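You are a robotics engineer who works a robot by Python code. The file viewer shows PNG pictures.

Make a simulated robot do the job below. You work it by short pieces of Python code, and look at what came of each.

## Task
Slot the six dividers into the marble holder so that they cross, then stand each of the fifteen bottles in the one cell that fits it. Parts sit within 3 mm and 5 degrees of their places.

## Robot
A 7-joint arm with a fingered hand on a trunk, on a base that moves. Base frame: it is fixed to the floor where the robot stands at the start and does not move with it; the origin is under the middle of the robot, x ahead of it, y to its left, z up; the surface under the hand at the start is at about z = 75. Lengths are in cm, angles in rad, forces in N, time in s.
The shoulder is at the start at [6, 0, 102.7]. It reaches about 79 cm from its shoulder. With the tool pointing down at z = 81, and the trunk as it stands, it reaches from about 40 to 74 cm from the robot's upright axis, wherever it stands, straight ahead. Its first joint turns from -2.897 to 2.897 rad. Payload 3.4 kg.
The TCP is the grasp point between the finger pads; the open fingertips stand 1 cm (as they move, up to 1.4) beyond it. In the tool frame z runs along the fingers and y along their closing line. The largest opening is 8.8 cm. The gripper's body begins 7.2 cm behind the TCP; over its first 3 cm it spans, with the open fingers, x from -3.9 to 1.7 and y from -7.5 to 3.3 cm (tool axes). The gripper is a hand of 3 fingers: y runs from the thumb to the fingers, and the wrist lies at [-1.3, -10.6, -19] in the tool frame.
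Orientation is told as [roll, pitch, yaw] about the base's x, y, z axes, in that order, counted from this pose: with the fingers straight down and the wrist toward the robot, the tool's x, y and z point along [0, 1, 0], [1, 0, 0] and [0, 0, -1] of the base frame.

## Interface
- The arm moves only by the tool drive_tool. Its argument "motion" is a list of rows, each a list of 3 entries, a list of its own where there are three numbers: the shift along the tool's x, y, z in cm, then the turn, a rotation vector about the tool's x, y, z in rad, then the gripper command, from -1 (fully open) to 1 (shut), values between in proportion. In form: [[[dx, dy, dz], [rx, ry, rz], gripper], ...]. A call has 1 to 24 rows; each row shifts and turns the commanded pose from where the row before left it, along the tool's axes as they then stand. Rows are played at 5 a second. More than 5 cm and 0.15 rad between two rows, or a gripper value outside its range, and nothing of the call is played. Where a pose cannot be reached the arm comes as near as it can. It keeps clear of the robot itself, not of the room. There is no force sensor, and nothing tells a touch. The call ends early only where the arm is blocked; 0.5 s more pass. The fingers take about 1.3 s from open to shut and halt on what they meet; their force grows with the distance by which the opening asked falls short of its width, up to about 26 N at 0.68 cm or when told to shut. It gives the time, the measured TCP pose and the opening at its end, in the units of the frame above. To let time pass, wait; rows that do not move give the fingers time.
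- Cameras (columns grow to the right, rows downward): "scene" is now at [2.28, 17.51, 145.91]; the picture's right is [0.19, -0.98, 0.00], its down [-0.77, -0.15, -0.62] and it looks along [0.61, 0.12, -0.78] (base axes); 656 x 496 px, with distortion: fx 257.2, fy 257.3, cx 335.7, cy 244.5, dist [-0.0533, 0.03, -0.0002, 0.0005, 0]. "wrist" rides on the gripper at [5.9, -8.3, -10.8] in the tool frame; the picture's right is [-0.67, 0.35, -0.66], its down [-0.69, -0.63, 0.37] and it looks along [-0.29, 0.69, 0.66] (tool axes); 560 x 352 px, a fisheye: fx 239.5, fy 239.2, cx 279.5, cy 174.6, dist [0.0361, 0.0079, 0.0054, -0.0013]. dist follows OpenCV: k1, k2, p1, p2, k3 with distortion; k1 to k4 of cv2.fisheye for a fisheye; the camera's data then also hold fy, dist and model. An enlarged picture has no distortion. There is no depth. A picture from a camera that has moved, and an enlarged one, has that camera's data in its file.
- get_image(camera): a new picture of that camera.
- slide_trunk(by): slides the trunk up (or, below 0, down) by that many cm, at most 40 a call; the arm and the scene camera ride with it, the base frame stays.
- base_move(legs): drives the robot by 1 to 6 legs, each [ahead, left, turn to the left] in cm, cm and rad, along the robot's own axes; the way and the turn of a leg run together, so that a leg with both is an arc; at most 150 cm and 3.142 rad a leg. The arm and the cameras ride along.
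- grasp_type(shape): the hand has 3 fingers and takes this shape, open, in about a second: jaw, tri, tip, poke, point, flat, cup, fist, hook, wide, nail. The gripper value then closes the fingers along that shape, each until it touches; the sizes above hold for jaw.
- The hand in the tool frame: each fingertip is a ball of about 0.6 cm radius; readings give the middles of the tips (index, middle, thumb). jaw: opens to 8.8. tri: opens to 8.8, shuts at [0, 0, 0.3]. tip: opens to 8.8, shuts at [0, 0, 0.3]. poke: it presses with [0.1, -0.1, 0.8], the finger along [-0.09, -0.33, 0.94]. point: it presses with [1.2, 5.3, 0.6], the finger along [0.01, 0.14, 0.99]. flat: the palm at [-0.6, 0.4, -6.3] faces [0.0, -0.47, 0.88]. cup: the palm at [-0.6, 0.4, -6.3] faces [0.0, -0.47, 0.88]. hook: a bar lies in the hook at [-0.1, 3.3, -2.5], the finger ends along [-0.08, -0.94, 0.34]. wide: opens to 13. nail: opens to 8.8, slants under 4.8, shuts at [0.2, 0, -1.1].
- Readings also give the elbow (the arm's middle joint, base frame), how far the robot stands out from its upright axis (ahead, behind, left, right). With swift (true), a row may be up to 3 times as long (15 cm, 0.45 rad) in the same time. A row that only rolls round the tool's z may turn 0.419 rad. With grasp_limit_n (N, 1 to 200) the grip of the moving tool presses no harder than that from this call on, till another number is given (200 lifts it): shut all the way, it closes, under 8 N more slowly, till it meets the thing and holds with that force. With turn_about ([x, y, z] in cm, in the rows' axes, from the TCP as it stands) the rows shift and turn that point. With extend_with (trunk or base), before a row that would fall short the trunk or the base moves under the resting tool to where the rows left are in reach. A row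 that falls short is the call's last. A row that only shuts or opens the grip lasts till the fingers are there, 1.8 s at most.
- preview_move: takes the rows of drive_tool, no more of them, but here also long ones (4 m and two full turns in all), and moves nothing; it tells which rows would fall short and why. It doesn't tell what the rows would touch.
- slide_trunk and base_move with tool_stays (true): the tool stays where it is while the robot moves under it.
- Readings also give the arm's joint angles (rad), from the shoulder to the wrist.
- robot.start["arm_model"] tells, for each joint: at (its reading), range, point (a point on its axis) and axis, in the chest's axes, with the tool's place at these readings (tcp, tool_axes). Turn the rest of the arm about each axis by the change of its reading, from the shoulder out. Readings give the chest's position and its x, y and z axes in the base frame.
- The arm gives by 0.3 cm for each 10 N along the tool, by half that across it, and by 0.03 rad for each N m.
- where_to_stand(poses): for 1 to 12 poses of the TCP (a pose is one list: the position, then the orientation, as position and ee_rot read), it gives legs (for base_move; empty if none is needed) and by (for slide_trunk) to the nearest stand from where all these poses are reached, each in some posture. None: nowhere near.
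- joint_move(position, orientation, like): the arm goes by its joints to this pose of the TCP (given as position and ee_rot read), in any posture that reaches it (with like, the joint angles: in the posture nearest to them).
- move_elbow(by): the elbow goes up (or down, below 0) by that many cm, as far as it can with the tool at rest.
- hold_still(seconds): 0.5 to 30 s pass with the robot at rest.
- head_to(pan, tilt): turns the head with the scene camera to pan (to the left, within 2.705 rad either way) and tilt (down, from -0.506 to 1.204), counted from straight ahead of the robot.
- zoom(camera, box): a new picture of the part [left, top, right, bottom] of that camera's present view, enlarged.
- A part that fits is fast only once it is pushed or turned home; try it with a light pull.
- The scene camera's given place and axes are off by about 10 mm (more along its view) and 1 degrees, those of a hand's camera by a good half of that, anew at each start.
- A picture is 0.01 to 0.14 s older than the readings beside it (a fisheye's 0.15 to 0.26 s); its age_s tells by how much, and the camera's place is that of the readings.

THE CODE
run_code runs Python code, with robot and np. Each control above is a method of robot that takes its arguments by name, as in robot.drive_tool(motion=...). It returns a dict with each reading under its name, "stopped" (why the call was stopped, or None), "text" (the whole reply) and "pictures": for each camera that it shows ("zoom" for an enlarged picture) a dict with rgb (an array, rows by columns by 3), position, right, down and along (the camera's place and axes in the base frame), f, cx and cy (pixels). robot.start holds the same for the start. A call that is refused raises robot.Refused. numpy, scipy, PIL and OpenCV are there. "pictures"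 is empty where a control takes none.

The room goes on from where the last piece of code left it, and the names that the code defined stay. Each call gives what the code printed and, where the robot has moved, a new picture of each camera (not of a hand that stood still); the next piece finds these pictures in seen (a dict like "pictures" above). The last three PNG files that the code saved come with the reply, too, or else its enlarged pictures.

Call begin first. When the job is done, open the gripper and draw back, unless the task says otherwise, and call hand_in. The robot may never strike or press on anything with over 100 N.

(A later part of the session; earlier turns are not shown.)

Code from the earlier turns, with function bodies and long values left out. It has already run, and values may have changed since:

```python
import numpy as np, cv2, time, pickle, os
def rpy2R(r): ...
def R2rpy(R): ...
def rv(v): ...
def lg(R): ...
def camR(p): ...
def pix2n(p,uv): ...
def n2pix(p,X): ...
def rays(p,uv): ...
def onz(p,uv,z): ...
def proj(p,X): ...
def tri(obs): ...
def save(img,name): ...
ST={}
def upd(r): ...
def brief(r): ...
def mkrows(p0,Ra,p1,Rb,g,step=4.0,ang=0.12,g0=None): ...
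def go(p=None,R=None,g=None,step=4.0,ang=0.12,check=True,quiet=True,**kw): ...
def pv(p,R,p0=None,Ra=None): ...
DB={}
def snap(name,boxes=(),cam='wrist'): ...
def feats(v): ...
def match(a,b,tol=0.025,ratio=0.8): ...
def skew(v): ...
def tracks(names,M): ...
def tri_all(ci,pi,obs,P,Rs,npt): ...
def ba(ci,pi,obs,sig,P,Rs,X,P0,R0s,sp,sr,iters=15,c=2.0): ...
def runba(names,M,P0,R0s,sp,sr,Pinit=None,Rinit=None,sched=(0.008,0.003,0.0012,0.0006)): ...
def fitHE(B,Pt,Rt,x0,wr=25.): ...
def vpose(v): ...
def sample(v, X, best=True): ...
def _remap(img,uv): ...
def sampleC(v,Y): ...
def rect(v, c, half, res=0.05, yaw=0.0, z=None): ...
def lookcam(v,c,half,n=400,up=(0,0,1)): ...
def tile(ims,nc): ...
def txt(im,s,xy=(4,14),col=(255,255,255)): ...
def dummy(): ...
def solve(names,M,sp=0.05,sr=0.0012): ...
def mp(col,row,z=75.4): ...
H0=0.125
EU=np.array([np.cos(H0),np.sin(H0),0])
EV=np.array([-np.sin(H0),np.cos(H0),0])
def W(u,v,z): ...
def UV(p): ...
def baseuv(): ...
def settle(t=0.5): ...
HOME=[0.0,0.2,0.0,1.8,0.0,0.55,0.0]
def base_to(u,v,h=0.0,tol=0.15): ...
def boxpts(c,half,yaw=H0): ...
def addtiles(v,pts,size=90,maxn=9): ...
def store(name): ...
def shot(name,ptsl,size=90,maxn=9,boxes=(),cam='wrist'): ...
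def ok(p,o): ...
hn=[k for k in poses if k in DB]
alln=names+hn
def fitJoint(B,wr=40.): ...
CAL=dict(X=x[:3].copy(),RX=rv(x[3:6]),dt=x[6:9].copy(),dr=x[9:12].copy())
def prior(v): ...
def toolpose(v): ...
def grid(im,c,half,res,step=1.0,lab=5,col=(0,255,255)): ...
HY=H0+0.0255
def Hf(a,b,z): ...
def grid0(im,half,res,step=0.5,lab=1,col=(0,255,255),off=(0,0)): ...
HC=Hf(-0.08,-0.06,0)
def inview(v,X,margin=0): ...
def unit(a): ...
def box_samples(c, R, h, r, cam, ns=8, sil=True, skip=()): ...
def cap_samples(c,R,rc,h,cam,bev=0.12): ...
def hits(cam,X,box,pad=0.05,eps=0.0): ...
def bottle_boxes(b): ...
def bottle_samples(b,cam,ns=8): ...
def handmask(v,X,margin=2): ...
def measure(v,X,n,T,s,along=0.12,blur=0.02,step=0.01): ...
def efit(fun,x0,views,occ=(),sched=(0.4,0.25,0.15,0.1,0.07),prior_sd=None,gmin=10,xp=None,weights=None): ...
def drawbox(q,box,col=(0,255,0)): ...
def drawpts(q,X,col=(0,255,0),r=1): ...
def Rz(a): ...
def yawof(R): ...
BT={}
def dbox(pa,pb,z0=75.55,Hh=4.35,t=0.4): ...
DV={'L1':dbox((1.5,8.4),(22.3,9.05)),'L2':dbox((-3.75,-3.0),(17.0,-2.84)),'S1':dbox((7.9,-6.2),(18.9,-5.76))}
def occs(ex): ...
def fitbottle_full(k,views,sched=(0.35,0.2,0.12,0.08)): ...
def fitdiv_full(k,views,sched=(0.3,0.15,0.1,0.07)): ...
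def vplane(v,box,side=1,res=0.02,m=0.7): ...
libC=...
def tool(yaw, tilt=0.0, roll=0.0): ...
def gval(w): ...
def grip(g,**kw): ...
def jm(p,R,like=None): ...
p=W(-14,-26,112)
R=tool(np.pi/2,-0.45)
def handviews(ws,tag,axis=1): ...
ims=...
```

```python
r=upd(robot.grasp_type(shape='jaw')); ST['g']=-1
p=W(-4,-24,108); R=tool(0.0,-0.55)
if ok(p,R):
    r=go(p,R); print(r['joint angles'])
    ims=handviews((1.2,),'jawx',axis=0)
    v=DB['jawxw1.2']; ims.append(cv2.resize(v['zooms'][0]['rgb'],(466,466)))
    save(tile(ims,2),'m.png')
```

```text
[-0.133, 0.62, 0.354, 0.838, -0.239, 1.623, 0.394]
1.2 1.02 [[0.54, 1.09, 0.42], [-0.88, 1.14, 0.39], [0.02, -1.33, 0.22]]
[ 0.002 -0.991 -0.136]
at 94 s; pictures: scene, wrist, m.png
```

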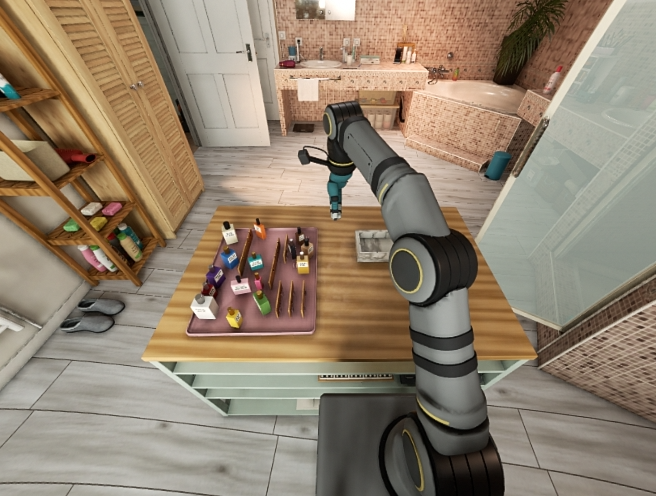

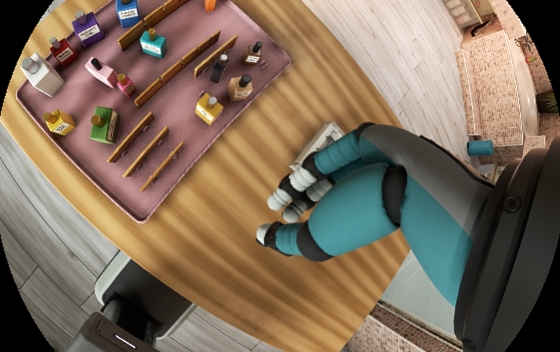

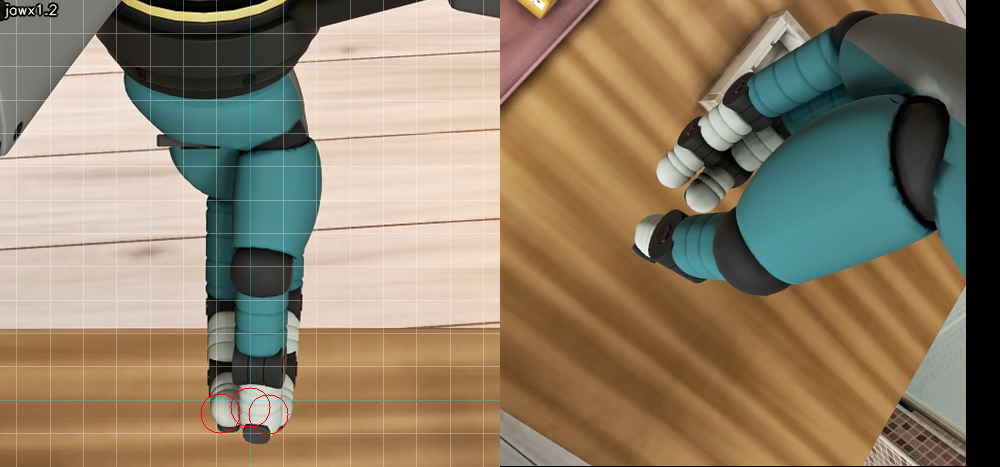

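```python
libD = r'''
def hand_spheres(w=None,tips=None):
    if tips is None:
        d=w/2+0.62; tips=[[0.5,d,0.3],[-0.9,d,0.33],[0,-d,0.28]]
    I,Md,T=[np.array(t,float) for t in tips]; ey=np.array([0,1.,0]); out=[]
    def chain(pts):
        for (a,ra),(b,rb) in zip(pts[:-1],pts[1:]):
            n=max(2,int(np.linalg.norm(b-a)/0.35)+1)
            for t in np.linspace(0,1,n): out.append(np.r_[a+(b-a)*t,ra+(rb-ra)*t])
    d=I[1]-1.27; A=np.array
    chain([(I,.6),(A([.65,2.07,-.6])+d*ey,.68),(A([.8,2.7,-2.65])+.72*d*ey,.75),(A([1.,2.55,-6.7]),.8)]); out.append(np.r_[I+[0,.48,.5],.25])
    d=Md[1]-1.2
    chain([(Md,.6),(A([-.85,2.6,-.25])+.9*d*ey,.68),(A([-.85,3.66,-2.35])+.66*d*ey,.75),(A([-.85,2.94,-6.45]),.8)]); out.append(np.r_[Md+[0,.3,.55],.25])
    d=T[1]+1.3
    chain([(T,.64),(A([.1,-2.0,-1.2])+d*ey,.8),(A([.2,-2.65,-4.0])+.55*d*ey,.95),(A([.6,-2.25,-6.2])+.25*d*ey,1.35),(A([.5,-2.3,-8.]),1.2)]); out.append(np.r_[T+[0.05,-.2,.55],.3])
    chain([(A([0,2.,-7.3]),1.7),(A([-1.,-4.,-10.5]),2.3)])
    return np.array(out)
EXTRA=np.array([[-1.3,-7,-13.5,4.5],[-1.3,-10.6,-19,5.0],[6.2,-9.0,-11.5,2.0]])
BODYPOLY=np.array([[365,118],[420,135],[480,160],[560,130],[560,352],[445,352],[440,300],[400,235],[385,170]],np.float32)
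def handmask(v,X,margin=0.12):
    if v['cam']!='wrist': return np.zeros(len(X),bool)
    p,R=vpose(v); Y=(X-p)@R; uv=n2pix(v['full'],Y)
    m=np.array([cv2.pointPolygonTest(BODYPOLY,(float(a),float(b)),True)>-2 or not(2<a<557 and 2<b<349) or np.hypot(a-279.5,b-174.6)>275 for a,b in uv])
    if 'hs' not in v: v['hs']=hand_spheres(tips=v['read']['fingertips'])
    S=v['hs']; C=(S[:,:3]-CAL['X'])@CAL['RX']; L=np.linalg.norm(Y,axis=1); d=Y/L[:,None]
    t=np.clip(d@C.T,0,L[:,None]); D=np.linalg.norm(d[:,None]*t[...,None]-C[None],axis=2)
    return m|(D<S[:,3]+margin).any(1)
def sdf_box(P,box):
    c,R,h=box; q=np.abs((P-c)@R)-h; return np.linalg.norm(np.maximum(q,0),axis=-1)+np.minimum(q.max(-1),0)
def sdf_cap(P,b):
    q=(P-b['c'])@b['R']; d=np.stack([np.hypot(q[...,0],q[...,1])-b['rc'],np.abs(q[...,2]-b['H']-b['hc']/2)-b['hc']/2],-1)
    return np.linalg.norm(np.maximum(d,0),axis=-1)+np.minimum(d.max(-1),0)
HM=dict(oa=6.59,ob=11.47,ia=5.26,ib=10.1,ga=5.67,gb=10.52,zt=79.1,zf=76.15,z0=75.15,sb=[4.29,-0.70,-4.70,-7.90],sa=[2.66,-0.93],sw=0.55)
def Hf(a,b,z): return HC+a*np.array([np.cos(HY),np.sin(HY),0])+b*np.array([-np.sin(HY),np.cos(HY),0])+np.array([0,0,z])
def toH(p): return (np.array(p)-HC)@Rz(HY)
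def holder_boxes(m=None):
    m=m or HM; R=Rz(HY); z=(m['zt']+m['z0'])/2; hz=(m['zt']-m['z0'])/2; o=[]
    for s in(-1,1):
        o.append((Hf(s*(m['oa']+m['ia'])/2,0,z),R,np.array([(m['oa']-m['ia'])/2,m['ob'],hz])))
        o.append((Hf(0,s*(m['ob']+m['ib'])/2,z),R,np.array([m['oa'],(m['ob']-m['ib'])/2,hz])))
    return o
def clearance(p,R,w,ex=(),detail=False):
    S=np.vstack([hand_spheres(w),EXTRA]); P=p+S[:,:3]@R.T; out={}
    for k,b in BT.items():
        out[k+'_body']=(sdf_box(P,bottle_boxes(b)[0])-S[:,3]).min()
        if k not in ex: out[k]=(sdf_cap(P,b)-S[:,3]).min()
    for k,d in DV.items():
        if k not in ex: out[k]=(sdf_box(P,d)-S[:,3]).min()
    out['holder']=min((sdf_box(P,d)-S[:,3]).min() for d in holder_boxes())
    out['table']=(P[:,2]-S[:,3]).min()-75.5
    if detail: return [(k,round(float(x),2)) for k,x in sorted(out.items(),key=lambda t:t[1])[:4]]
    return min(out.values())
def wristp(p,R): return p+R@np.array([-1.28,-10.58,-18.98])
def holder_edges(m):
    E=[]; ex,ey,ez=np.eye(3); zt=m['zt']; sw=m['sw']/2
    def add(a,b,n1,n2,n): E.append((np.array(a,float),np.array(b,float),n1,n2,n))
    bs=[m['ib']]+[s+d for s in m['sb'] for d in(sw,-sw)]+[-m['ib']]; As=[m['ia']]+[s+d for s in m['sa'] for d in(sw,-sw)]+[-m['ia']]
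    for s in(-1,1):
        add([s*m['oa'],-m['ob']+.3,zt],[s*m['oa'],m['ob']-.3,zt],ez,s*ex,24)
        add([-m['ga']+.3,s*m['ob'],zt],[m['ga']-.3,s*m['ob'],zt],ez,s*ey,14)
        for t in(-1,1): add([s*m['oa'],t*m['ob'],m['z0']+1.2],[s*m['oa'],t*m['ob'],zt-.3],s*ex,t*ey,4)
        for i in range(0,10,2): add([s*m['ia'],bs[i]-.3,zt],[s*m['ia'],bs[i+1]+.3,zt],ez,-s*ex,4)
        for i in range(0,6,2): add([As[i]-.3,s*m['ib'],zt],[As[i+1]+.3,s*m['ib'],zt],ez,-s*ey,4)
        for i in range(1,9):
            sg=-1 if i%2 else 1
            add([s*(m['ia']+.19),bs[i],zt],[s*(m['ia']+.21),bs[i],zt],ez,sg*ey,1)
            add([s*m['ia'],bs[i],zt-.35],[s*m['ia'],bs[i],zt-2.0],-s*ex,sg*ey,3)
        for i in range(1,5):
            sg=-1 if i%2 else 1
            add([As[i],s*(m['ib']+.19),zt],[As[i],s*(m['ib']+.21),zt],ez,sg*ex,1)
            add([As[i],s*m['ib'],zt-.35],[As[i],s*m['ib'],zt-2.0],-s*ey,sg*ex,3)
    P=np.vstack([a+(b-a)*np.linspace(0,1,n)[:,None] for a,b,_,_,n in E]); rep=[e[4] for e in E]
    return P,np.repeat([unit(e[1]-e[0]) for e in E],rep,0),np.repeat([e[2] for e in E],rep,0),np.repeat([e[3] for e in E],rep,0)
def holder_samples(cam,m=None,dp=(0,0,0),E=None,r=0.04):
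    m=m or HM; P,T,n1,n2=E or holder_edges(m); R=Rz(HY+dp[2]); c=Hf(dp[0],dp[1],0); cl=(cam-c)@R
    P=P-r*(n1+n2); d=unit(cl-P); fa=(d*n1).sum(1); fb=(d*n2).sum(1); n=unit(np.cross(T,d)); n*=np.sign((n*(n1+n2)).sum(1)+1e-12)[:,None]
    X=P+r*n; cr=(fa>0.15)&(fb>0.15); X[cr]=(P+r*(n1+n2)/np.sqrt(2))[cr]
    val=cr|((fa*fb<0)&(np.maximum(fa,fb)>0.15)&(np.minimum(fa,fb)<-0.03)); X=c+X@R.T
    for bx in holder_boxes(m): val&=~hits(cam,X,bx,-0.06,0.3)
    return [X,n@R.T,T@R.T,val]
def cat(L): return [np.concatenate([l[i] for l in L]) for i in range(4)]
def localize(v,sampler,c,occ=(),sched=(0.25,0.12,0.07,0.05),sp=0.08,sr=0.0015):
    v['pose']=prior(v); c=np.array(c,float)
    def fun(x,cam,vv):
        Rg=rv(x[3:]); X,n,T,val=sampler((cam-c-x[:3])@Rg+c)
        return (X-c)@Rg.T+c+x[:3],n@Rg.T,T@Rg.T,val
    x,inf=efit(fun,np.zeros(6),[v],occ,sched,[sp]*3+[sr]*3)
    p,R=v['pose']; Rg=rv(x[3:]); v['pose']=((p-c-x[:3])@Rg+c,Rg.T@R)
    return x,inf
'''
open('lib.py','a').write(libD); exec(libD)
keys=['oa','ob','ia','ib','zt','sw']
def mkm(x):
    m=dict(HM); m.update(zip(keys,x[3:9])); m['sb']=list(x[9:13]); m['sa']=list(x[13:15]); return m
x0=np.r_[0,0,0,[HM[k] for k in keys],HM['sb'],HM['sa']]
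x,inf=efit(lambda x,cam,v:holder_samples(cam,mkm(x),x[:3]),x0,[DB[k] for k in hn],(),(0.12,0.07,0.05),[.1,.1,.01]+[.1]*12)
print(x,inf['n'],inf['inl'],inf['mad'])
HM=mkm(x); HC=Hf(x[0],x[1],0); HY+=x[2]; HE=holder_edges(HM); print(UV(HC),HY-H0)
for k in hn:
    v=DB[k]; pb=v['pose']; xx,i2=localize(v,lambda cam:holder_samples(cam,E=HE),Hf(0,0,79))
    # difference to BA pose, expressed as displacement of holder points
    pts=np.array([Hf(0,0,79),Hf(0,10,79),Hf(0,-10,79)]); d=((pts-v['pose'][0])@v['pose'][1])@pb[1].T+pb[0]-pts
    print(k,xx,i2['n'],round(i2['inl'],2),'vs BA',d.ravel()); v['pose']=pb
q=lookcam(DB['h2'],Hf(0,0,78),15,(1000,600))
for v,X0,X1 in inf['info']:
    if v is DB['h2']: drawpts(q,X0,(255,0,0),1.5)
save(q['rgb'],'m.png')
```

```text
[ 0.032  0.022  0.001  6.586 11.479  5.282 10.08  79.127  0.499  4.288 -0.704 -4.706 -7.908  2.609 -0.985] 1469 0.9857045609257998 0.008297208142084404
[ 16.373 -43.719   0.   ] 0.026076655679198757
h0 [-0.001  0.002  0.033  0.    -0.     0.   ] 179 0.99 vs BA [ 0.022 -0.004 -0.016  0.027 -0.003 -0.02   0.017 -0.005 -0.012]
h1 [ 0.036 -0.028 -0.054  0.     0.     0.   ] 199 0.99 vs BA [-0.007 -0.001  0.012 -0.012 -0.002  0.021 -0.002 -0.001  0.004]
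h2 [ 0.048 -0.009 -0.072  0.     0.    -0.   ] 168 0.99 vs BA [ 0.002 -0.004  0.002  0.002 -0.004 -0.001  0.003 -0.004  0.006]
h3 [-0.046  0.034  0.029 -0.    -0.    -0.   ] 167 1.0 vs BA [ 0.008 -0.008 -0.018  0.009 -0.008 -0.017  0.008 -0.008 -0.02 ]
h4 [ 0.025  0.061  0.082 -0.001 -0.     0.   ] 167 0.93 vs BA [-0.01   0.019  0.014 -0.011  0.019  0.018 -0.009  0.019  0.01 ]
h5 [-0.036 -0.042 -0.016  0.    -0.     0.   ] 174 0.99 vs BA [ 0.002 -0.002 -0.004  0.001 -0.002 -0.     0.004 -0.002 -0.007]
h6 [ 0.    -0.03  -0.093 -0.    -0.    -0.   ] 126 0.98 vs BA [ 0.005  0.016 -0.023  0.003  0.016 -0.013  0.007  0.016 -0.033]
h7 [ 0.003 -0.055 -0.064 -0.    -0.     0.   ] 155 1.0 vs BA [-0.004 -0.011  0.003 -0.009 -0.012  0.016 -0.    -0.011 -0.009]
h8 [ 0.047  0.02   0.082  0.    -0.    -0.   ] 122 0.99 vs BA [ 0.025  0.024 -0.013  0.031  0.025 -0.019  0.019  0.023 -0.008]
at 94 s; pictures: m.png
```

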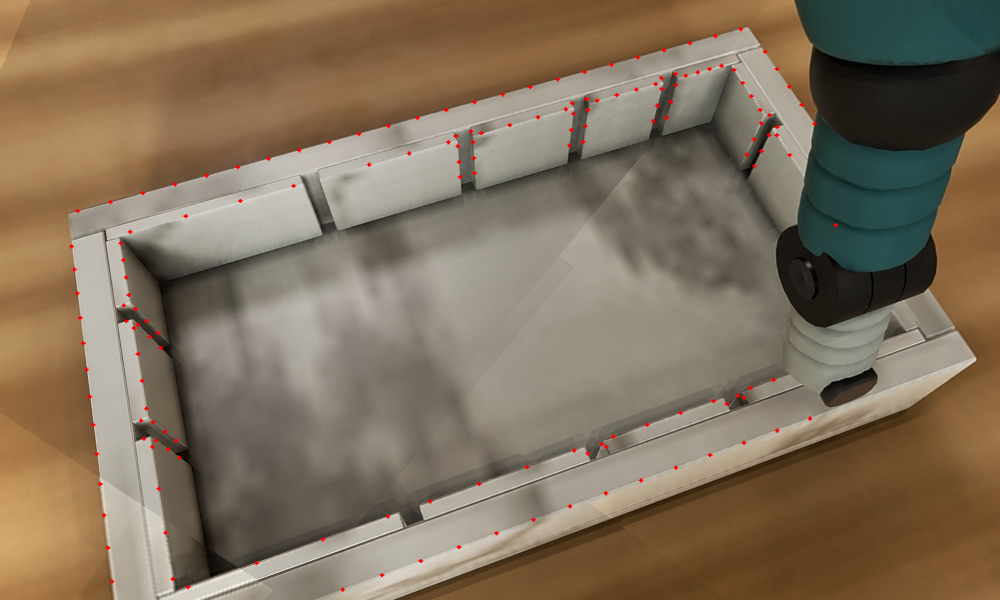

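```python
def divgrasp(k,s,phi,depth=1.0,side=1):
    c,R,h=DV[k]
    # tool y along side*divider y ; tilt so that the wrist leans toward the divider's -x end
    Rt=rv(-R[:,1]*phi)@np.c_[-side*R[:,0],side*R[:,1],-R[:,2]]
    tipc=c+s*R[:,0]+(h[2]-depth)*R[:,2]
    return tipc-Rt@np.array([-0.1,0,0.3]),Rt
SU=-47.6
for k in ('L1','L2'):
    for s in (-2.2,-1.7,-1.2,2.2,2.7,-6.0):
        for phi in (0,0.15,0.3,0.45):
            p,R=divgrasp(k,s,phi,1.1); wr=UV(wristp(p,R)); reach=np.hypot(wr[0]-SU,wr[2]+3-102.7)
            if reach<56.5: print(k,s,phi,'reach %.1f'%reach,clearance(p,R,1.8,[k],True)[:3])
```

```text
L1 -2.2 0.15 reach 56.1 [('toner_body', -0.93), ('toner', 0.19), ('eye', 1.75)]
L1 -2.2 0.3 reach 53.2 [('toner_body', -1.27), ('toner', 0.03), ('eye', 1.2)]
L1 -2.2 0.45 reach 50.5 [('toner_body', -1.24), ('toner', -0.28), ('eye', 0.77)]
L1 -1.7 0.3 reach 53.7 [('toner_body', -0.94), ('toner', 0.13), ('eye', 1.49)]
L1 -1.7 0.45 reach 51.0 [('toner_body', -1.27), ('toner', -0.04), ('eye', 0.96)]
L1 -1.2 0.3 reach 54.2 [('toner_body', -0.56), ('toner', 0.24), ('eye', 1.8)]
L1 -1.2 0.45 reach 51.5 [('toner_body', -0.95), ('toner', 0.11), ('eye', 1.19)]
L1 2.2 0.45 reach 54.9 [('toner_body', 1.56), ('toner', 1.64), ('table', 2.32)]
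L1 2.7 0.45 reach 55.4 [('toner_body', 1.94), ('toner', 2.06), ('table', 2.32)]
L1 -6.0 0 reach 55.1 [('toner_body', -1.39), ('toner', -0.65), ('eye_body', -0.47)]
L1 -6.0 0.15 reach 52.3 [('toner_body', -1.19), ('eye_body', -0.38), ('toner', -0.34)]
L1 -6.0 0.3 reach 49.4 [('toner_body', -1.09), ('eye_body', -0.29), ('toner', 0.04)]
L1 -6.0 0.45 reach 46.7 [('toner_body', -0.86), ('eye_body', -0.2), ('toner', 0.41)]
L2 -2.2 0 reach 53.5 [('eye_body', 0.41), ('eye', 1.59), ('table', 2.44)]
L2 -2.2 0.15 reach 50.6 [('eye_body', 0.68), ('eye', 1.75), ('table', 2.43)]
L2 -2.2 0.3 reach 47.7 [('eye_body', 0.91), ('eye', 1.96), ('table', 2.37)]
L2 -2.2 0.45 reach 45.0 [('eye_body', 1.1), ('eye', 2.2), ('table', 2.31)]
L2 -1.7 0 reach 54.0 [('eye_body', 0.09), ('eye', 1.47), ('table', 2.44)]
L2 -1.7 0.15 reach 51.1 [('eye_body', 0.29), ('eye', 1.56), ('table', 2.43)]
L2 -1.7 0.3 reach 48.2 [('eye_body', 0.51), ('eye', 1.71), ('table', 2.37)]
L2 -1.7 0.45 reach 45.5 [('eye_body', 0.72), ('eye', 1.91), ('table', 2.31)]
L2 -1.2 0 reach 54.5 [('eye_body', 0.01), ('eye', 1.43), ('S1', 2.0)]
L2 -1.2 0.15 reach 51.6 [('eye_body', 0.05), ('eye', 1.45), ('S1', 2.2)]
L2 -1.2 0.3 reach 48.7 [('eye_body', 0.19), ('eye', 1.54), ('S1', 2.31)]
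L2 -1.2 0.45 reach 46.0 [('eye_body', 0.36), ('eye', 1.68), ('table', 2.31)]
L2 2.2 0.15 reach 55.0 [('S1', 0.04), ('eye_body', 1.21), ('table', 2.43)]
L2 2.2 0.3 reach 52.1 [('S1', 0.02), ('eye_body', 1.01), ('table', 2.37)]
L2 2.2 0.45 reach 49.4 [('S1', -0.01), ('eye_body', 0.84), ('eye', 2.11)]
L2 2.7 0.15 reach 55.5 [('S1', 0.03), ('eye_body', 1.51), ('lash_body', 2.39)]
L2 2.7 0.3 reach 52.6 [('S1', 0.0), ('eye_body', 1.28), ('table', 2.37)]
L2 2.7 0.45 reach 49.9 [('S1', -0.02), ('eye_body', 1.03), ('table', 2.31)]
L2 -6.0 0 reach 49.7 [('gloss_body', 0.88), ('gloss', 1.27), ('table', 2.44)]
L2 -6.0 0.15 reach 46.8 [('gloss_body', 0.55), ('gloss', 0.65), ('table', 2.43)]
L2 -6.0 0.3 reach 43.9 [('gloss', 0.06), ('gloss_body', 0.19), ('S2', 2.14)]
L2 -6.0 0.45 reach 41.2 [('gloss', -0.35), ('gloss_body', -0.21), ('S2', 1.75)]
at 94 s; pictures: none, as the robot has not moved
```

```python
vf=DB['jawxw1.2']['full']; im=vf['rgb'].copy()
def box_in_cam(box,p,R,n=30):
    c,Rb,h=box; t=np.linspace(-1,1,n); o=[]
    for z in(-1,1): o.append(c+t[:,None]*h[0]*Rb[:,0]+z*h[2]*Rb[:,2])
    for s in(-1,1): o.append(c+s*h[0]*Rb[:,0]+t[:,None]*h[2]*Rb[:,2])
    return n2pix(vf,((np.vstack(o)-p)@R-CAL['X'])@CAL['RX'])
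for k,s,phi,col in (('L1',2.3,0.45,(255,0,0)),('L2',-2.4,0.15,(0,255,0)),('S3',0.8,0.35,(0,0,255))):
    p,R=divgrasp(k,s,phi,1.1)
    for a in box_in_cam(DV[k],p,R): cv2.circle(im,(int(a[0]),int(a[1])),1,col,-1)
save(im,'m.png')
go(W(-6,-26,100),tool(0.3,0))
upd(robot.head_to(pan=0,tilt=0.95))
r=base_to(-54.6,-14); print(baseuv(),r['stands out'],UV(r['chest position']))
```

```text
[-54.911 -13.973   0.008] [53.4, 25.8, 27.0, 25.8] [-54.744 -13.853 102.71 ]
at 99 s; pictures: scene, wrist, m.png
```

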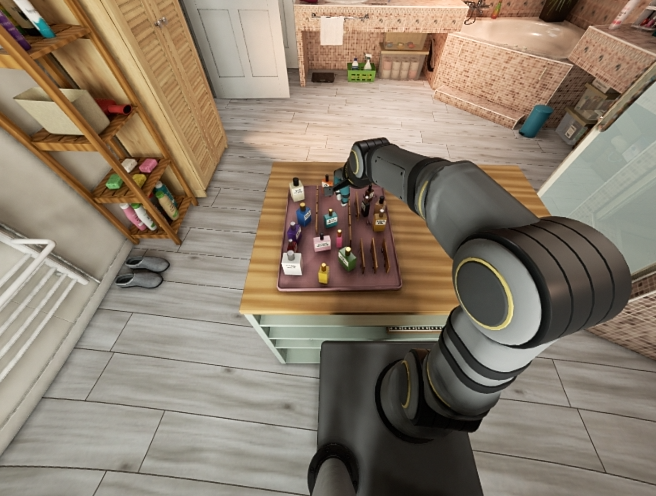

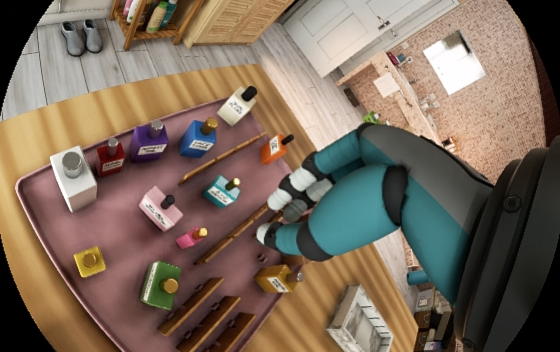

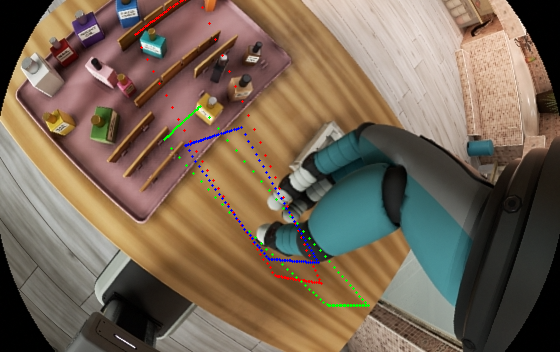

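```python
libE = r'''
def cmd():
    if 'cp' not in ST: ST['cp']=ST['p'].copy(); ST['cR']=ST['R'].copy()
    return ST['cp'],ST['cR']
def drive(p,R,g=None,step=4.0,ang=0.12,**kw):
    p0,Ra=cmd()
    if g is not None: ST['g']=g
    rows=mkrows(p0,Ra,np.array(p,float),R,ST['g'],step,ang)
    for i in range(0,len(rows),24):
        r=upd(robot.drive_tool(motion=rows[i:i+24],**kw))
        if r.get('stopped'):
            ST.pop('cp',None); print('STOPPED',r['text']); raise RuntimeError('stopped')
    ST['cp']=np.array(p,float); ST['cR']=R.copy(); return r
def go(p=None,R=None,g=None,step=4.0,ang=0.12,**kw):
    p0,Ra=cmd(); p=p0 if p is None else np.array(p,float); R=Ra if R is None else np.array(R,float)
    if R.shape==(3,): R=rpy2R(R)
    r=drive(p,R,g,step,ang,**kw); e=ST['p']-p; er=lg(ST['R']@R.T)
    if np.linalg.norm(e)>0.45 or np.linalg.norm(er)>0.025: print('  off command by',e,er)
    return r
def nudge(dp=(0,0,0),dr=(0,0,0),about=None,**kw):
    p0,Ra=cmd(); Rg=rv(np.array(dr,float)); a=p0 if about is None else np.array(about,float)
    return go(a+Rg@(p0-a)+np.array(dp,float),Rg@Ra,**kw)
def pv(p,R):
    R=np.array(R,float)
    if R.shape==(3,): R=rpy2R(R)
    return robot.preview_move(motion=mkrows(*cmd(),np.array(p,float),R,ST['g'],1e3,1e3))
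def occs(ex=()):
    if isinstance(ex,str): ex=[ex]
    return [bx for k,b in BT.items() if k not in ex for bx in bottle_boxes(b)]+[d for k,d in DV.items() if k not in ex]
def div_samples(box,cam,n=None):
    return box_samples(*box,0.04,cam,(n or int(box[2][0]*2.5),1,8),sil=False)
def scene_sampler(bots,divs,holder=False,ex=()):
    cache={}
    def f(cam):
        L=[];key=[]
        for k in bots: L.append(bottle_samples(BT[k],cam,6)); key.append(k)
        for k in divs: L.append(div_samples(DV[k],cam)); key.append(k)
        if holder: L.append(holder_samples(cam,E=HE)); key.append('holder')
        if 'cam' not in cache or np.linalg.norm(cache['cam']-cam)>0.02:
            cache['cam']=cam.copy(); ms=[]
            for l,k in zip(L,key):
                m=np.ones(len(l[0]),bool)
                for bx in occs([k]+list(ex))+(holder_boxes() if (holder and k!='holder') else []): m&=~hits(cam,l[0],bx,0.08,0.15)
                ms.append(m)
            cache['m']=np.concatenate(ms)
        o=cat(L); o[3]=o[3]&cache['m']; return o
    return f
def boxcorners(box):
    c,R,h=box; s=np.array([[a,b,d] for a in(-1,0,1) for b in(-1,1) for d in(-1,1)]); return c+(s*h)@R.T
CN=[0]
def nm(pre='v'):
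    CN[0]+=1; return f'{pre}{CN[0]}'
def traylook(c,ex=(),rad=11,size=100,maxn=4):
    settle(0.5)
    bots=[k for k,b in BT.items() if k not in ex and np.linalg.norm((b['c']-c)[:2])<rad+4]
    divs=[k for k,d in DV.items() if k not in ex and sdf_box(c,d)<rad]
    v=shot(nm('t'),[boxpts([c[0],c[1],79],[rad*.7,rad*.7,3.5])],size,maxn)
    x,inf=localize(v,scene_sampler(bots,divs,ex=ex),c)
    v['loc']=(x,inf['n'],inf['inl']); return v
'''
open('lib.py','a').write(libE); exec(libE)
settle(); ST.pop('cp',None)
pg,Rg=divgrasp('L2',-2.4,0.15,1.1)
if ok(pg+[0,0,16],Rg):
    go(pg+[0,0,16],Rg,gval(1.8)); r=go(pg+[0,0,8],Rg); print(r['joint angles'],r['elbow'],r['grip_width'])
    prev=None
    for dp,dr in [((0,0,0),(0,0,0)),((0.05,0,0),(0,0,0)),((0,0.05,0),(0,0,0.003)),((-0.05,0,0),(0,0,0.003)),((0,-0.05,0),(0,0,-0.006)),((0,0,-1.0),(0,0,0))]:
        if prev is not None: nudge(dp,dr)
        t=time.time(); v=traylook(pg); pt,Rt=toolpose(v); cp,cR=cmd()
        print('vis-cmd',pt-cp,1000*lg(Rt@cR.T),'read-cmd',ST['p']-cp,1000*lg(ST['R']@cR.T),v['loc'][1],round(v['loc'][2],2),round(time.time()-t)); prev=1
dummy()
```

```text
[0.328, 0.948, 0.583, 1.161, 0.222, 0.986, -1.726] [48.03, 19.37, 115.54] 1.54
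vis-cmd [0.112 0.072 0.272] [ 1.689  0.684 -2.095] read-cmd [0.06  0.011 0.216] [ 1.912 -0.757 -1.146] 442 0.98 7
vis-cmd [0.071 0.118 0.217] [ 1.727  0.479 -2.326] read-cmd [-0.03   0.221  0.076] [ 1.912 -0.757 -1.146] 447 0.96 7
vis-cmd [0.077 0.113 0.163] [ 1.873  0.396 -5.324] read-cmd [-0.02   0.211  0.026] [ 1.913 -0.754 -4.146] 452 0.97 7
vis-cmd [0.124 0.155 0.116] [ 1.452 -0.444  0.28 ] read-cmd [0.14  0.271 0.136] [ 1.064 -1.872  0.854] 446 0.97 9
vis-cmd [0.046 0.132 0.074] [ 0.182  0.544 -2.633] read-cmd [0.05  0.061 0.096] [-2.055 -1.278 -2.144] 439 0.95 7
vis-cmd [0.072 0.144 0.035] [-0.17   0.268 -2.254] read-cmd [-0.05   0.091 -0.084] [-2.055 -1.278 -2.144] 424 0.97 7
at 109 s; pictures: scene, wrist, dummy.png
```

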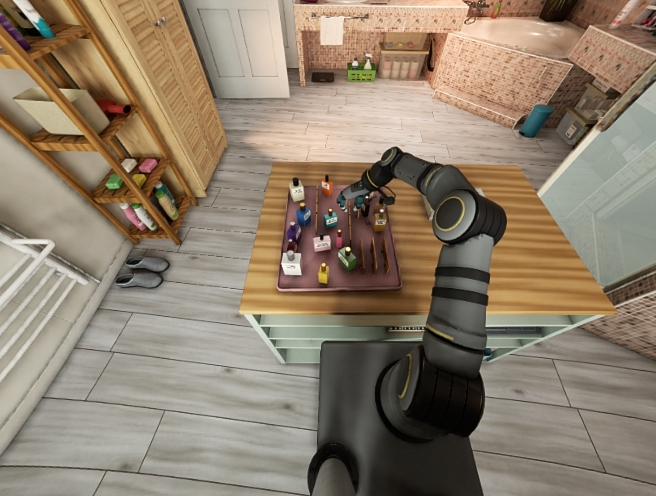

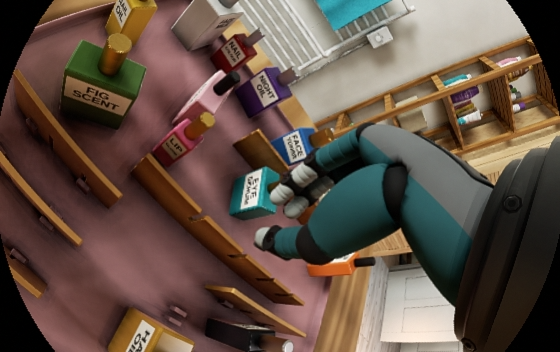

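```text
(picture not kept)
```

```python
def rep(tag):
    v=traylook(pg); pt,Rt=toolpose(v); cp,cR=cmd()
    print(f'{tag:10s}',pt-cp,np.round(1000*lg(Rt@cR.T),1),ST['r']['joint angles'],ST['r']['chest position'],ST['r']['time_s'])
rep('again'); settle(3); rep('hold3')
nudge(); rep('zero'); nudge(); rep('zero')
for i in range(2):
    nudge((0,0,2)); nudge((0,0,-2)); rep('updown')
nudge((0,0.3,0)); rep('+y.3'); nudge((0,0.3,0)); rep('+y.3'); nudge((0,-0.3,0)); rep('-y.3'); nudge((0,-0.3,0)); rep('-y.3')
nudge((0,0,2)); nudge((0,0,-2)); rep('updown')
nudge((0,0.1,2)); nudge((0,0,-2)); rep('updown+.1')
nudge((0,0,2),(0,0,0.004)); nudge((0,0,-2)); rep('ud+4mrad')
dummy()
```

```text
again      [0.075 0.146 0.052] [-0.2  0.3 -2.2] [0.328, 0.969, 0.579, 1.168, 0.218, 0.963, -1.738] [19.46, 21.38, 102.71] 109.2
hold3      [0.075 0.146 0.053] [-0.2  0.2 -2.2] [0.328, 0.969, 0.579, 1.168, 0.218, 0.963, -1.738] [19.46, 21.38, 102.71] 112.7
zero       [0.071 0.146 0.05 ] [-0.1  0.3 -2.2] [0.328, 0.969, 0.579, 1.168, 0.218, 0.963, -1.738] [19.46, 21.38, 102.71] 113.4
zero       [0.075 0.146 0.052] [-0.1  0.2 -2.2] [0.328, 0.969, 0.579, 1.168, 0.218, 0.963, -1.738] [19.46, 21.38, 102.71] 114.2
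updown     [0.183 0.208 0.02 ] [-0.6  0.4 -2.1] [0.325, 0.974, 0.579, 1.157, 0.216, 0.967, -1.737] [19.46, 21.38, 102.71] 116.3
updown     [ 0.142  0.173 -0.07 ] [-0.2  0.2 -2.4] [0.326, 0.974, 0.581, 1.162, 0.215, 0.963, -1.737] [19.46, 21.38, 102.71] 118.5
+y.3       [ 0.124  0.114 -0.01 ] [-0.1  0.7 -2.3] [0.321, 0.974, 0.581, 1.161, 0.215, 0.96, -1.733] [19.46, 21.38, 102.71] 119.5
+y.3       [ 0.09   0.22  -0.081] [-0.4  0.6 -2.2] [0.314, 0.976, 0.581, 1.159, 0.213, 0.956, -1.726] [19.46, 21.38, 102.71] 120.6
-y.3       [ 0.143  0.257 -0.035] [-0.2 -0.3 -2.5] [0.319, 0.976, 0.581, 1.159, 0.215, 0.96, -1.73] [19.46, 21.38, 102.71] 121.7
-y.3       [0.104 0.194 0.018] [-0.4 -0.3 -2.3] [0.328, 0.97, 0.583, 1.166, 0.215, 0.963, -1.737] [19.46, 21.38, 102.71] 122.7
updown     [-0.039  0.052 -0.106] [ 0.5  0.3 -2.1] [0.333, 0.969, 0.585, 1.176, 0.215, 0.956, -1.74] [19.46, 21.38, 102.71] 124.7
updown+.1  [-0.074  0.118 -0.115] [ 0.1  1.2 -1.9] [0.332, 0.969, 0.586, 1.178, 0.215, 0.955, -1.738] [19.46, 21.38, 102.71] 126.8
ud+4mrad   [-0.016  0.206 -0.102] [0.2 1.3 2.8] [0.328, 0.974, 0.588, 1.166, 0.209, 0.963, -1.74] [19.46, 21.38, 102.71] 128.7
at 129 s; pictures: scene, wrist, dummy.png
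```

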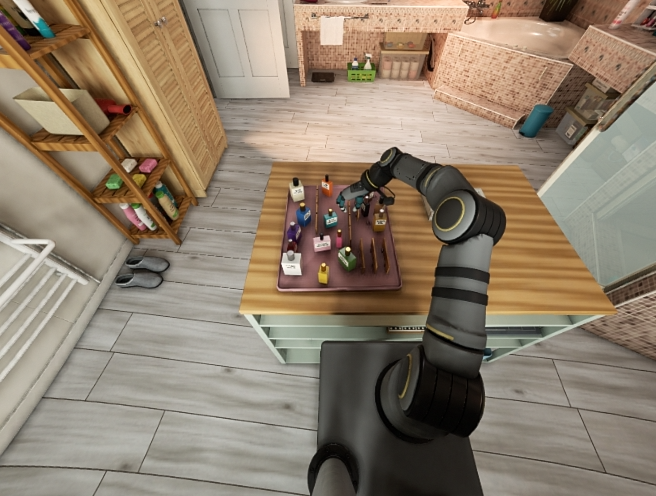

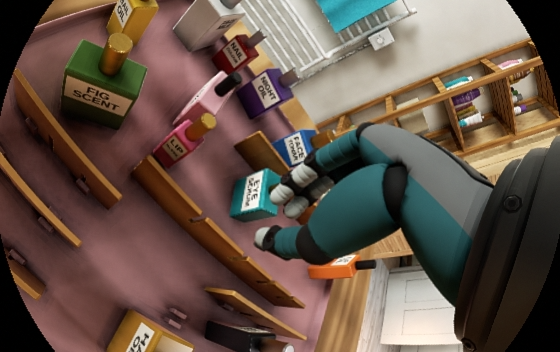

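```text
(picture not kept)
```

```python
def quick():
    v=traylook(pg,size=150,maxn=2); pt,Rt=toolpose(v); cp,cR=cmd(); return pt-cp
last=quick()
def trial(tag,fn,n):
    global last
    D=[]
    for i in range(n):
        fn(i); e=quick(); D.append(e-last); last=e
    D=np.array(D); print(tag,'rms',np.sqrt((D**2).mean(0)),'last',last); print(D.T)
trial('z0.01',lambda i:nudge((0,0,-0.01)),4)
trial('z0.1',lambda i:nudge((0,0,-0.1)),5)
trial('z0.4 1row',lambda i:nudge((0,0,0.4)),5)
trial('z0.4 8rows',lambda i:nudge((0,0,-0.4),step=0.0501),5)
dummy()
```

```text
z0.01 rms [0.055 0.033 0.04 ] last [ 0.151  0.12  -0.058]
[[ 0.107  0.002 -0.003  0.027]
 [-0.036  0.     0.    -0.056]
 [ 0.062  0.012  0.011 -0.049]]
z0.1 rms [0.02  0.041 0.057] last [0.223 0.078 0.039]
[[ 0.008  0.005 -0.002  0.036  0.026]
 [ 0.046  0.033 -0.026 -0.055 -0.04 ]
 [ 0.05   0.058 -0.086  0.053  0.023]]
z0.4 1row rms [0.027 0.038 0.044] last [0.222 0.102 0.071]
[[ 0.024 -0.003  0.012 -0.051  0.017]
 [ 0.024  0.048  0.009  0.006 -0.063]
 [-0.002 -0.047 -0.    -0.006  0.087]]
z0.4 8rows rms [0.07  0.079 0.039] last [ 0.057  0.15  -0.052]
[[-0.075  0.021 -0.047  0.051 -0.116]
 [-0.023  0.133 -0.052 -0.076  0.067]
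 [ 0.008 -0.069  0.013 -0.039 -0.036]]
at 155 s; pictures: scene, wrist, dummy.png
```

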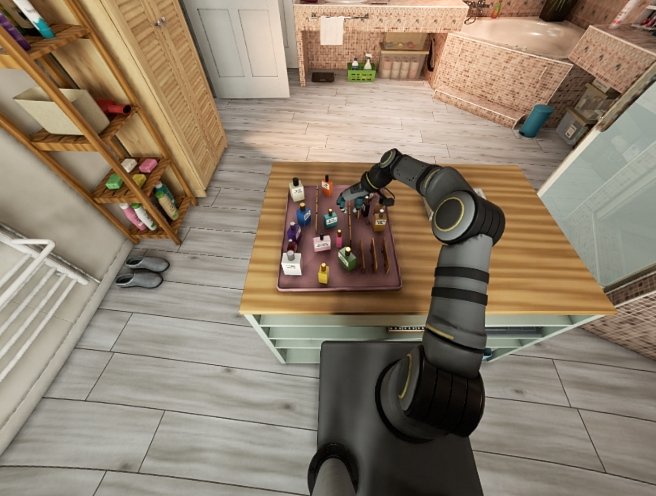

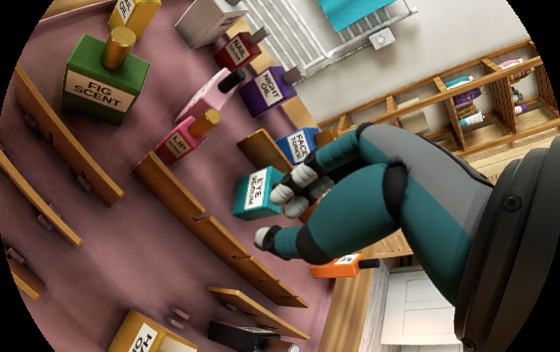

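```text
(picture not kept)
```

```python
libF = r'''
def servo_to(pt,Rt,v,**kw):
    # move so that the tool (as seen in view v) comes to pt,Rt
    p,R=toolpose(v); return nudge(pt-p,lg(Rt@R.T),**kw)
def tipsW(v):
    p,R=toolpose(v); return p+np.array(v['read']['fingertips'])@R.T
def showtips(v,half=3.5,n=450):
    T=tipsW(v); q=lookcam(v,T.mean(0),half,n)
    for t in T:
        a=proj(q,t)[0]; r=q['f']*0.6/np.linalg.norm(t-q['position']); q['rgb']=np.ascontiguousarray(q['rgb']); cv2.circle(q['rgb'],(int(a[0]),int(a[1])),int(r),(255,0,0),1,cv2.LINE_AA)
    return q
'''
open('lib.py','a').write(libF); exec(libF)
v=traylook(pg); servo_to(pg+[0,0,2.6],Rg,v,step=2)
v=traylook(pg); print(v['loc']); c,R,h=DV['L2']; print('tips in divider frame\n',(tipsW(v)-c)@R)
addtiles(v,boxpts(tipsW(v).mean(0),[1.5,1.5,1.5]),100,1)
save(showtips(v,4,600)['rgb'],'m.png')
```

```text
(array([-0.077, -0.002, -0.058, -0.   , -0.   ,  0.   ]), 366, 0.9672131147540983)
tips in divider frame
 [[-3.088  1.395  3.493]
 [-1.713  1.412  3.77 ]
 [-2.638 -1.656  3.625]]
at 157 s; pictures: scene, wrist, m.png
```

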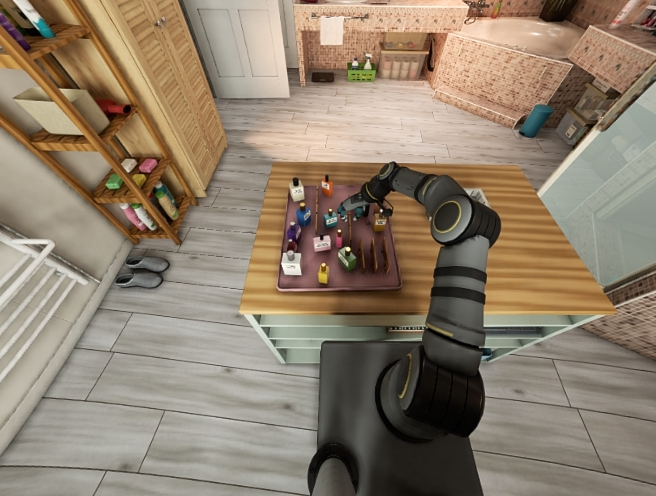

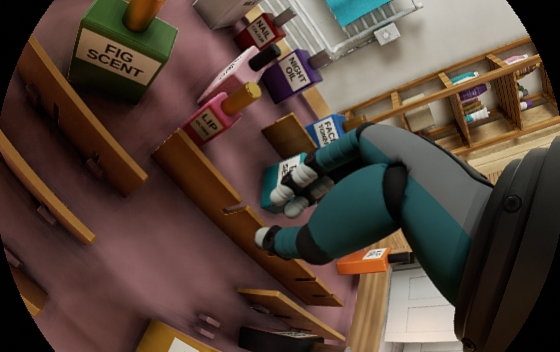

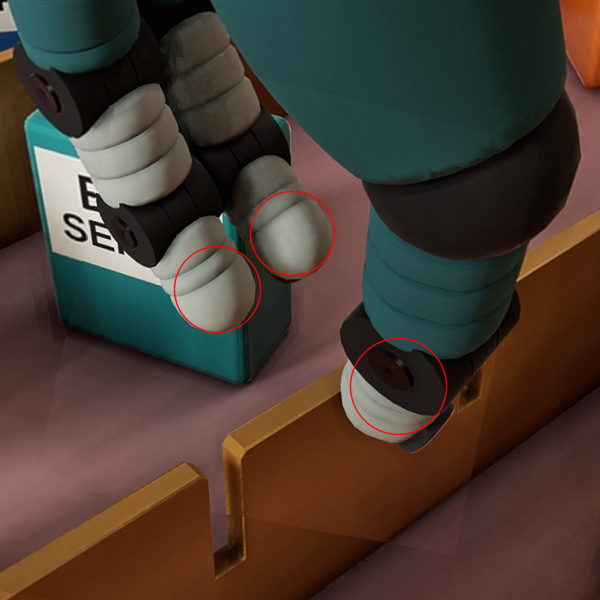

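```python
nudge(0.1*R[:,1]+0.1*R[:,0]+[0,0,-2.55],step=1.3)
v=traylook(pg); T=(tipsW(v)-c)@R; print(T)
mid=(T[:2,1].mean()+T[2,1])/2
if abs(mid)>0.1: nudge(-mid*R[:,1]); v=traylook(pg); print((tipsW(v)-c)@R)
r=grip(1.0,grasp_limit_n=22); r=settle(0.6); print(r['grip_width'],r['fingertips'])
libG = r'''
def fitdiv(v,box,ex,sd=(.15,.15,.15,.05,.03,.03),sched=(0.35,0.2,0.1,0.06),occ=None,views=None):
    c,R,h=box
    def mk(x): return (c+R@x[:3],R@rv(x[3:]),h)
    occ=(occs(ex)+holder_boxes()) if occ is None else occ
    x,inf=efit(lambda x,cam,vv:box_samples(*mk(x),0.04,cam,(int(h[0]*4),1,12),sil=False),np.zeros(6),views or [v],occ,sched,sd)
    return mk(x),inf,x
def showfit(v,inf,c,half,n=(900,500)):
    q=lookcam(v,c,half,n)
    for vv,X0,X1 in inf['info']:
        if vv is v: drawpts(q,X0,(0,255,0),1.3)
    return q
'''
open('lib.py','a').write(libG); exec(libG)
for k in DV:
    c_,R_,h_=DV[k]; DV[k]=(c_,Rz(yawof(R_)),np.array([10.4 if k[0]=='L' else 5.58,0.2,2.185]))
v=traylook(pg,ex=['L2']); addtiles(v,boxcorners(DV['L2']),110,4)
bx,inf,x=fitdiv(v,DV['L2'],'L2'); print(x,inf['n'],inf['inl'],inf['sd'])
save(showfit(v,inf,bx[0]-2*R[:,0],11)['rgb'],'m.png')
```

```text
[[-2.874  1.506  0.97 ]
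 [-1.5    1.523  1.247]
 [-2.424 -1.545  1.101]]
0.0 [[0.51, 0.46, 0.26], [-0.99, 0.56, 0.3], [0.11, -0.47, 0.17]]
[-0.05  -0.057 -0.015 -0.042  0.015 -0.004] 74 0.7297297297297297 [0.014 0.089 0.112 0.014 0.009 0.01 ]
at 161 s; pictures: scene, wrist, m.png
```

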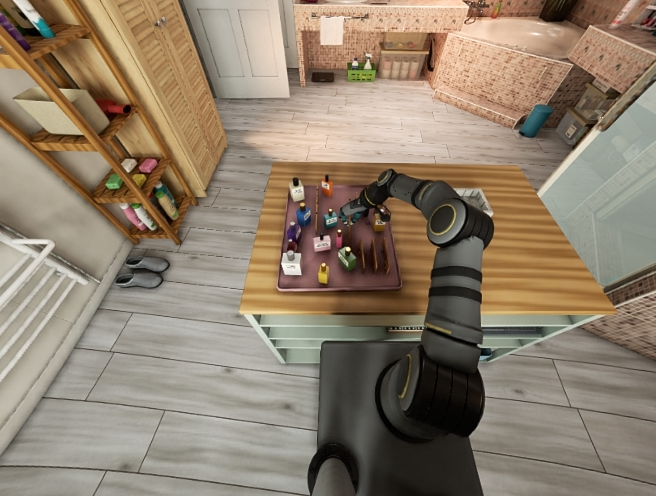

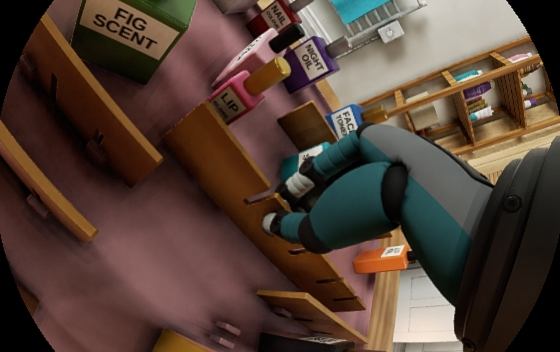

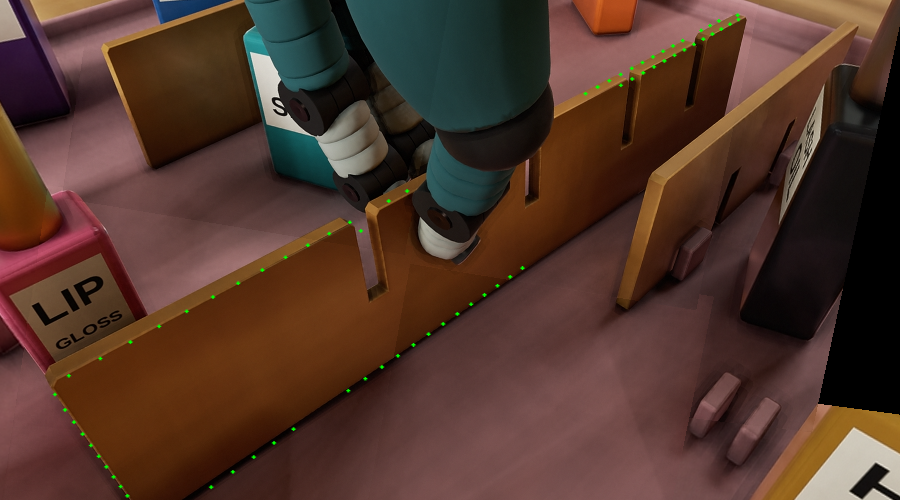

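```python
libH = r'''
def div_edges(long):
    E=[]; ex,ey,ez=np.eye(3); hl=10.4 if long else 5.58; hz=2.185; t=0.2; nw=0.25
    ns=[-4.29,0.704,4.706,7.908] if long else [-0.985,2.609]; up=1 if long else -1
    def add(a,b,n1,n2,n,front=False): E.append((np.array(a,float),np.array(b,float),n1,n2,n,front))
    xs=[-hl]+[s+d for s in ns for d in(-nw,nw)]+[hl]
    for s in(-1,1):
        add([-hl+.3,s*t,-up*hz],[hl-.3,s*t,-up*hz],s*ey,-up*ez,int(hl*4))
        for i in range(0,len(xs),2): add([xs[i]+.25,s*t,up*hz],[xs[i+1]-.25,s*t,up*hz],s*ey,up*ez,int((xs[i+1]-xs[i])*2))
        for e in(-1,1): add([e*hl,s*t,-hz+.3],[e*hl,s*t,hz-.3],s*ey,e*ex,10)
        for i in range(1,len(xs)-1): add([xs[i],s*t,up*0.3],[xs[i],s*t,up*(hz-.3)],s*ey,(1 if i%2 else -1)*ex,4,True)
    P=np.vstack([e[0]+(e[1]-e[0])*np.linspace(0,1,e[4])[:,None] for e in E]); rep=[e[4] for e in E]
    return P,np.repeat([unit(e[1]-e[0]) for e in E],rep,0),np.repeat([e[2] for e in E],rep,0),np.repeat([e[3] for e in E],rep,0),np.repeat([e[5] for e in E],rep)
DE={True:div_edges(True),False:div_edges(False)}
def div_samples(box,cam,n=None,r=0.04):
    c,R,h=box; P,T,n1,n2,front=DE[bool(h[0]>8)]; cl=(cam-c)@R
    P=P-r*(n1+n2); d=unit(cl-P); fa=(d*n1).sum(1); fb=(d*n2).sum(1); n=unit(np.cross(T,d)); n*=np.sign((n*(n1+n2)).sum(1)+1e-12)[:,None]
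    X=P+r*n; cr=(fa>0.1)&(fb>0.25); X[cr]=(P+r*(n1+n2)/np.sqrt(2))[cr]
    val=cr|((fa*fb<0)&(np.maximum(fa,fb)>0.1)); val&=~(front&(fa<0.3))
    return [c+X@R.T,n@R.T,T@R.T,val]
def fitdiv(v,box,ex,sd=(.15,.15,.15,.05,.03,.03),sched=(0.35,0.2,0.12,0.08,0.05),occ=None,views=None,gmin=4):
    c,R,h=box
    def mk(x): return (c+R@x[:3],R@rv(x[3:]),h)
    occ=(occs(ex)+holder_boxes()) if occ is None else occ
    x,inf=efit(lambda x,cam,vv:div_samples(mk(x),cam),np.zeros(6),views or [v],occ,sched,sd,gmin=gmin)
    return mk(x),inf,x
def bright(im,g=0.65): return (255*(im/255.)**g).astype(np.uint8)
def showfit(v,inf,c,half,n=(900,500)):
    q=lookcam(v,c,half,n); q['rgb']=bright(q['rgb'])
    for vv,X0,X1 in inf['info']:
        if vv is v: drawpts(q,X0,(0,255,0),1.3)
    return q
'''
open('lib.py','a').write(libH); exec(libH)
for sched in ((0.35,0.2,0.12,0.08,0.05),(0.6,0.5,0.35,0.2,0.12,0.08,0.05)):
    bx,inf,x=fitdiv(v,DV['L2'],'L2',sched=sched,sd=(.2,.2,.2,.1,.05,.05)); print(x,inf['n'],inf['inl'],inf['sd'])
print(v['loc'])
save(showfit(v,inf,bx[0]-3.5*R[:,0],14,(1100,650))['rgb'],'m.png')
```

```text
[-0.055 -0.117 -0.011 -0.075 -0.012 -0.035] 106 0.9245283018867925 [0.022 0.021 0.031 0.007 0.003 0.003]
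[-0.061 -0.145  0.082 -0.124  0.012 -0.034] 122 0.9918032786885246 [0.014 0.017 0.022 0.005 0.002 0.002]
(array([-0.08 ,  0.064, -0.062,  0.   ,  0.   ,  0.   ]), 234, 0.9572649572649573)
at 161 s; pictures: m.png
```

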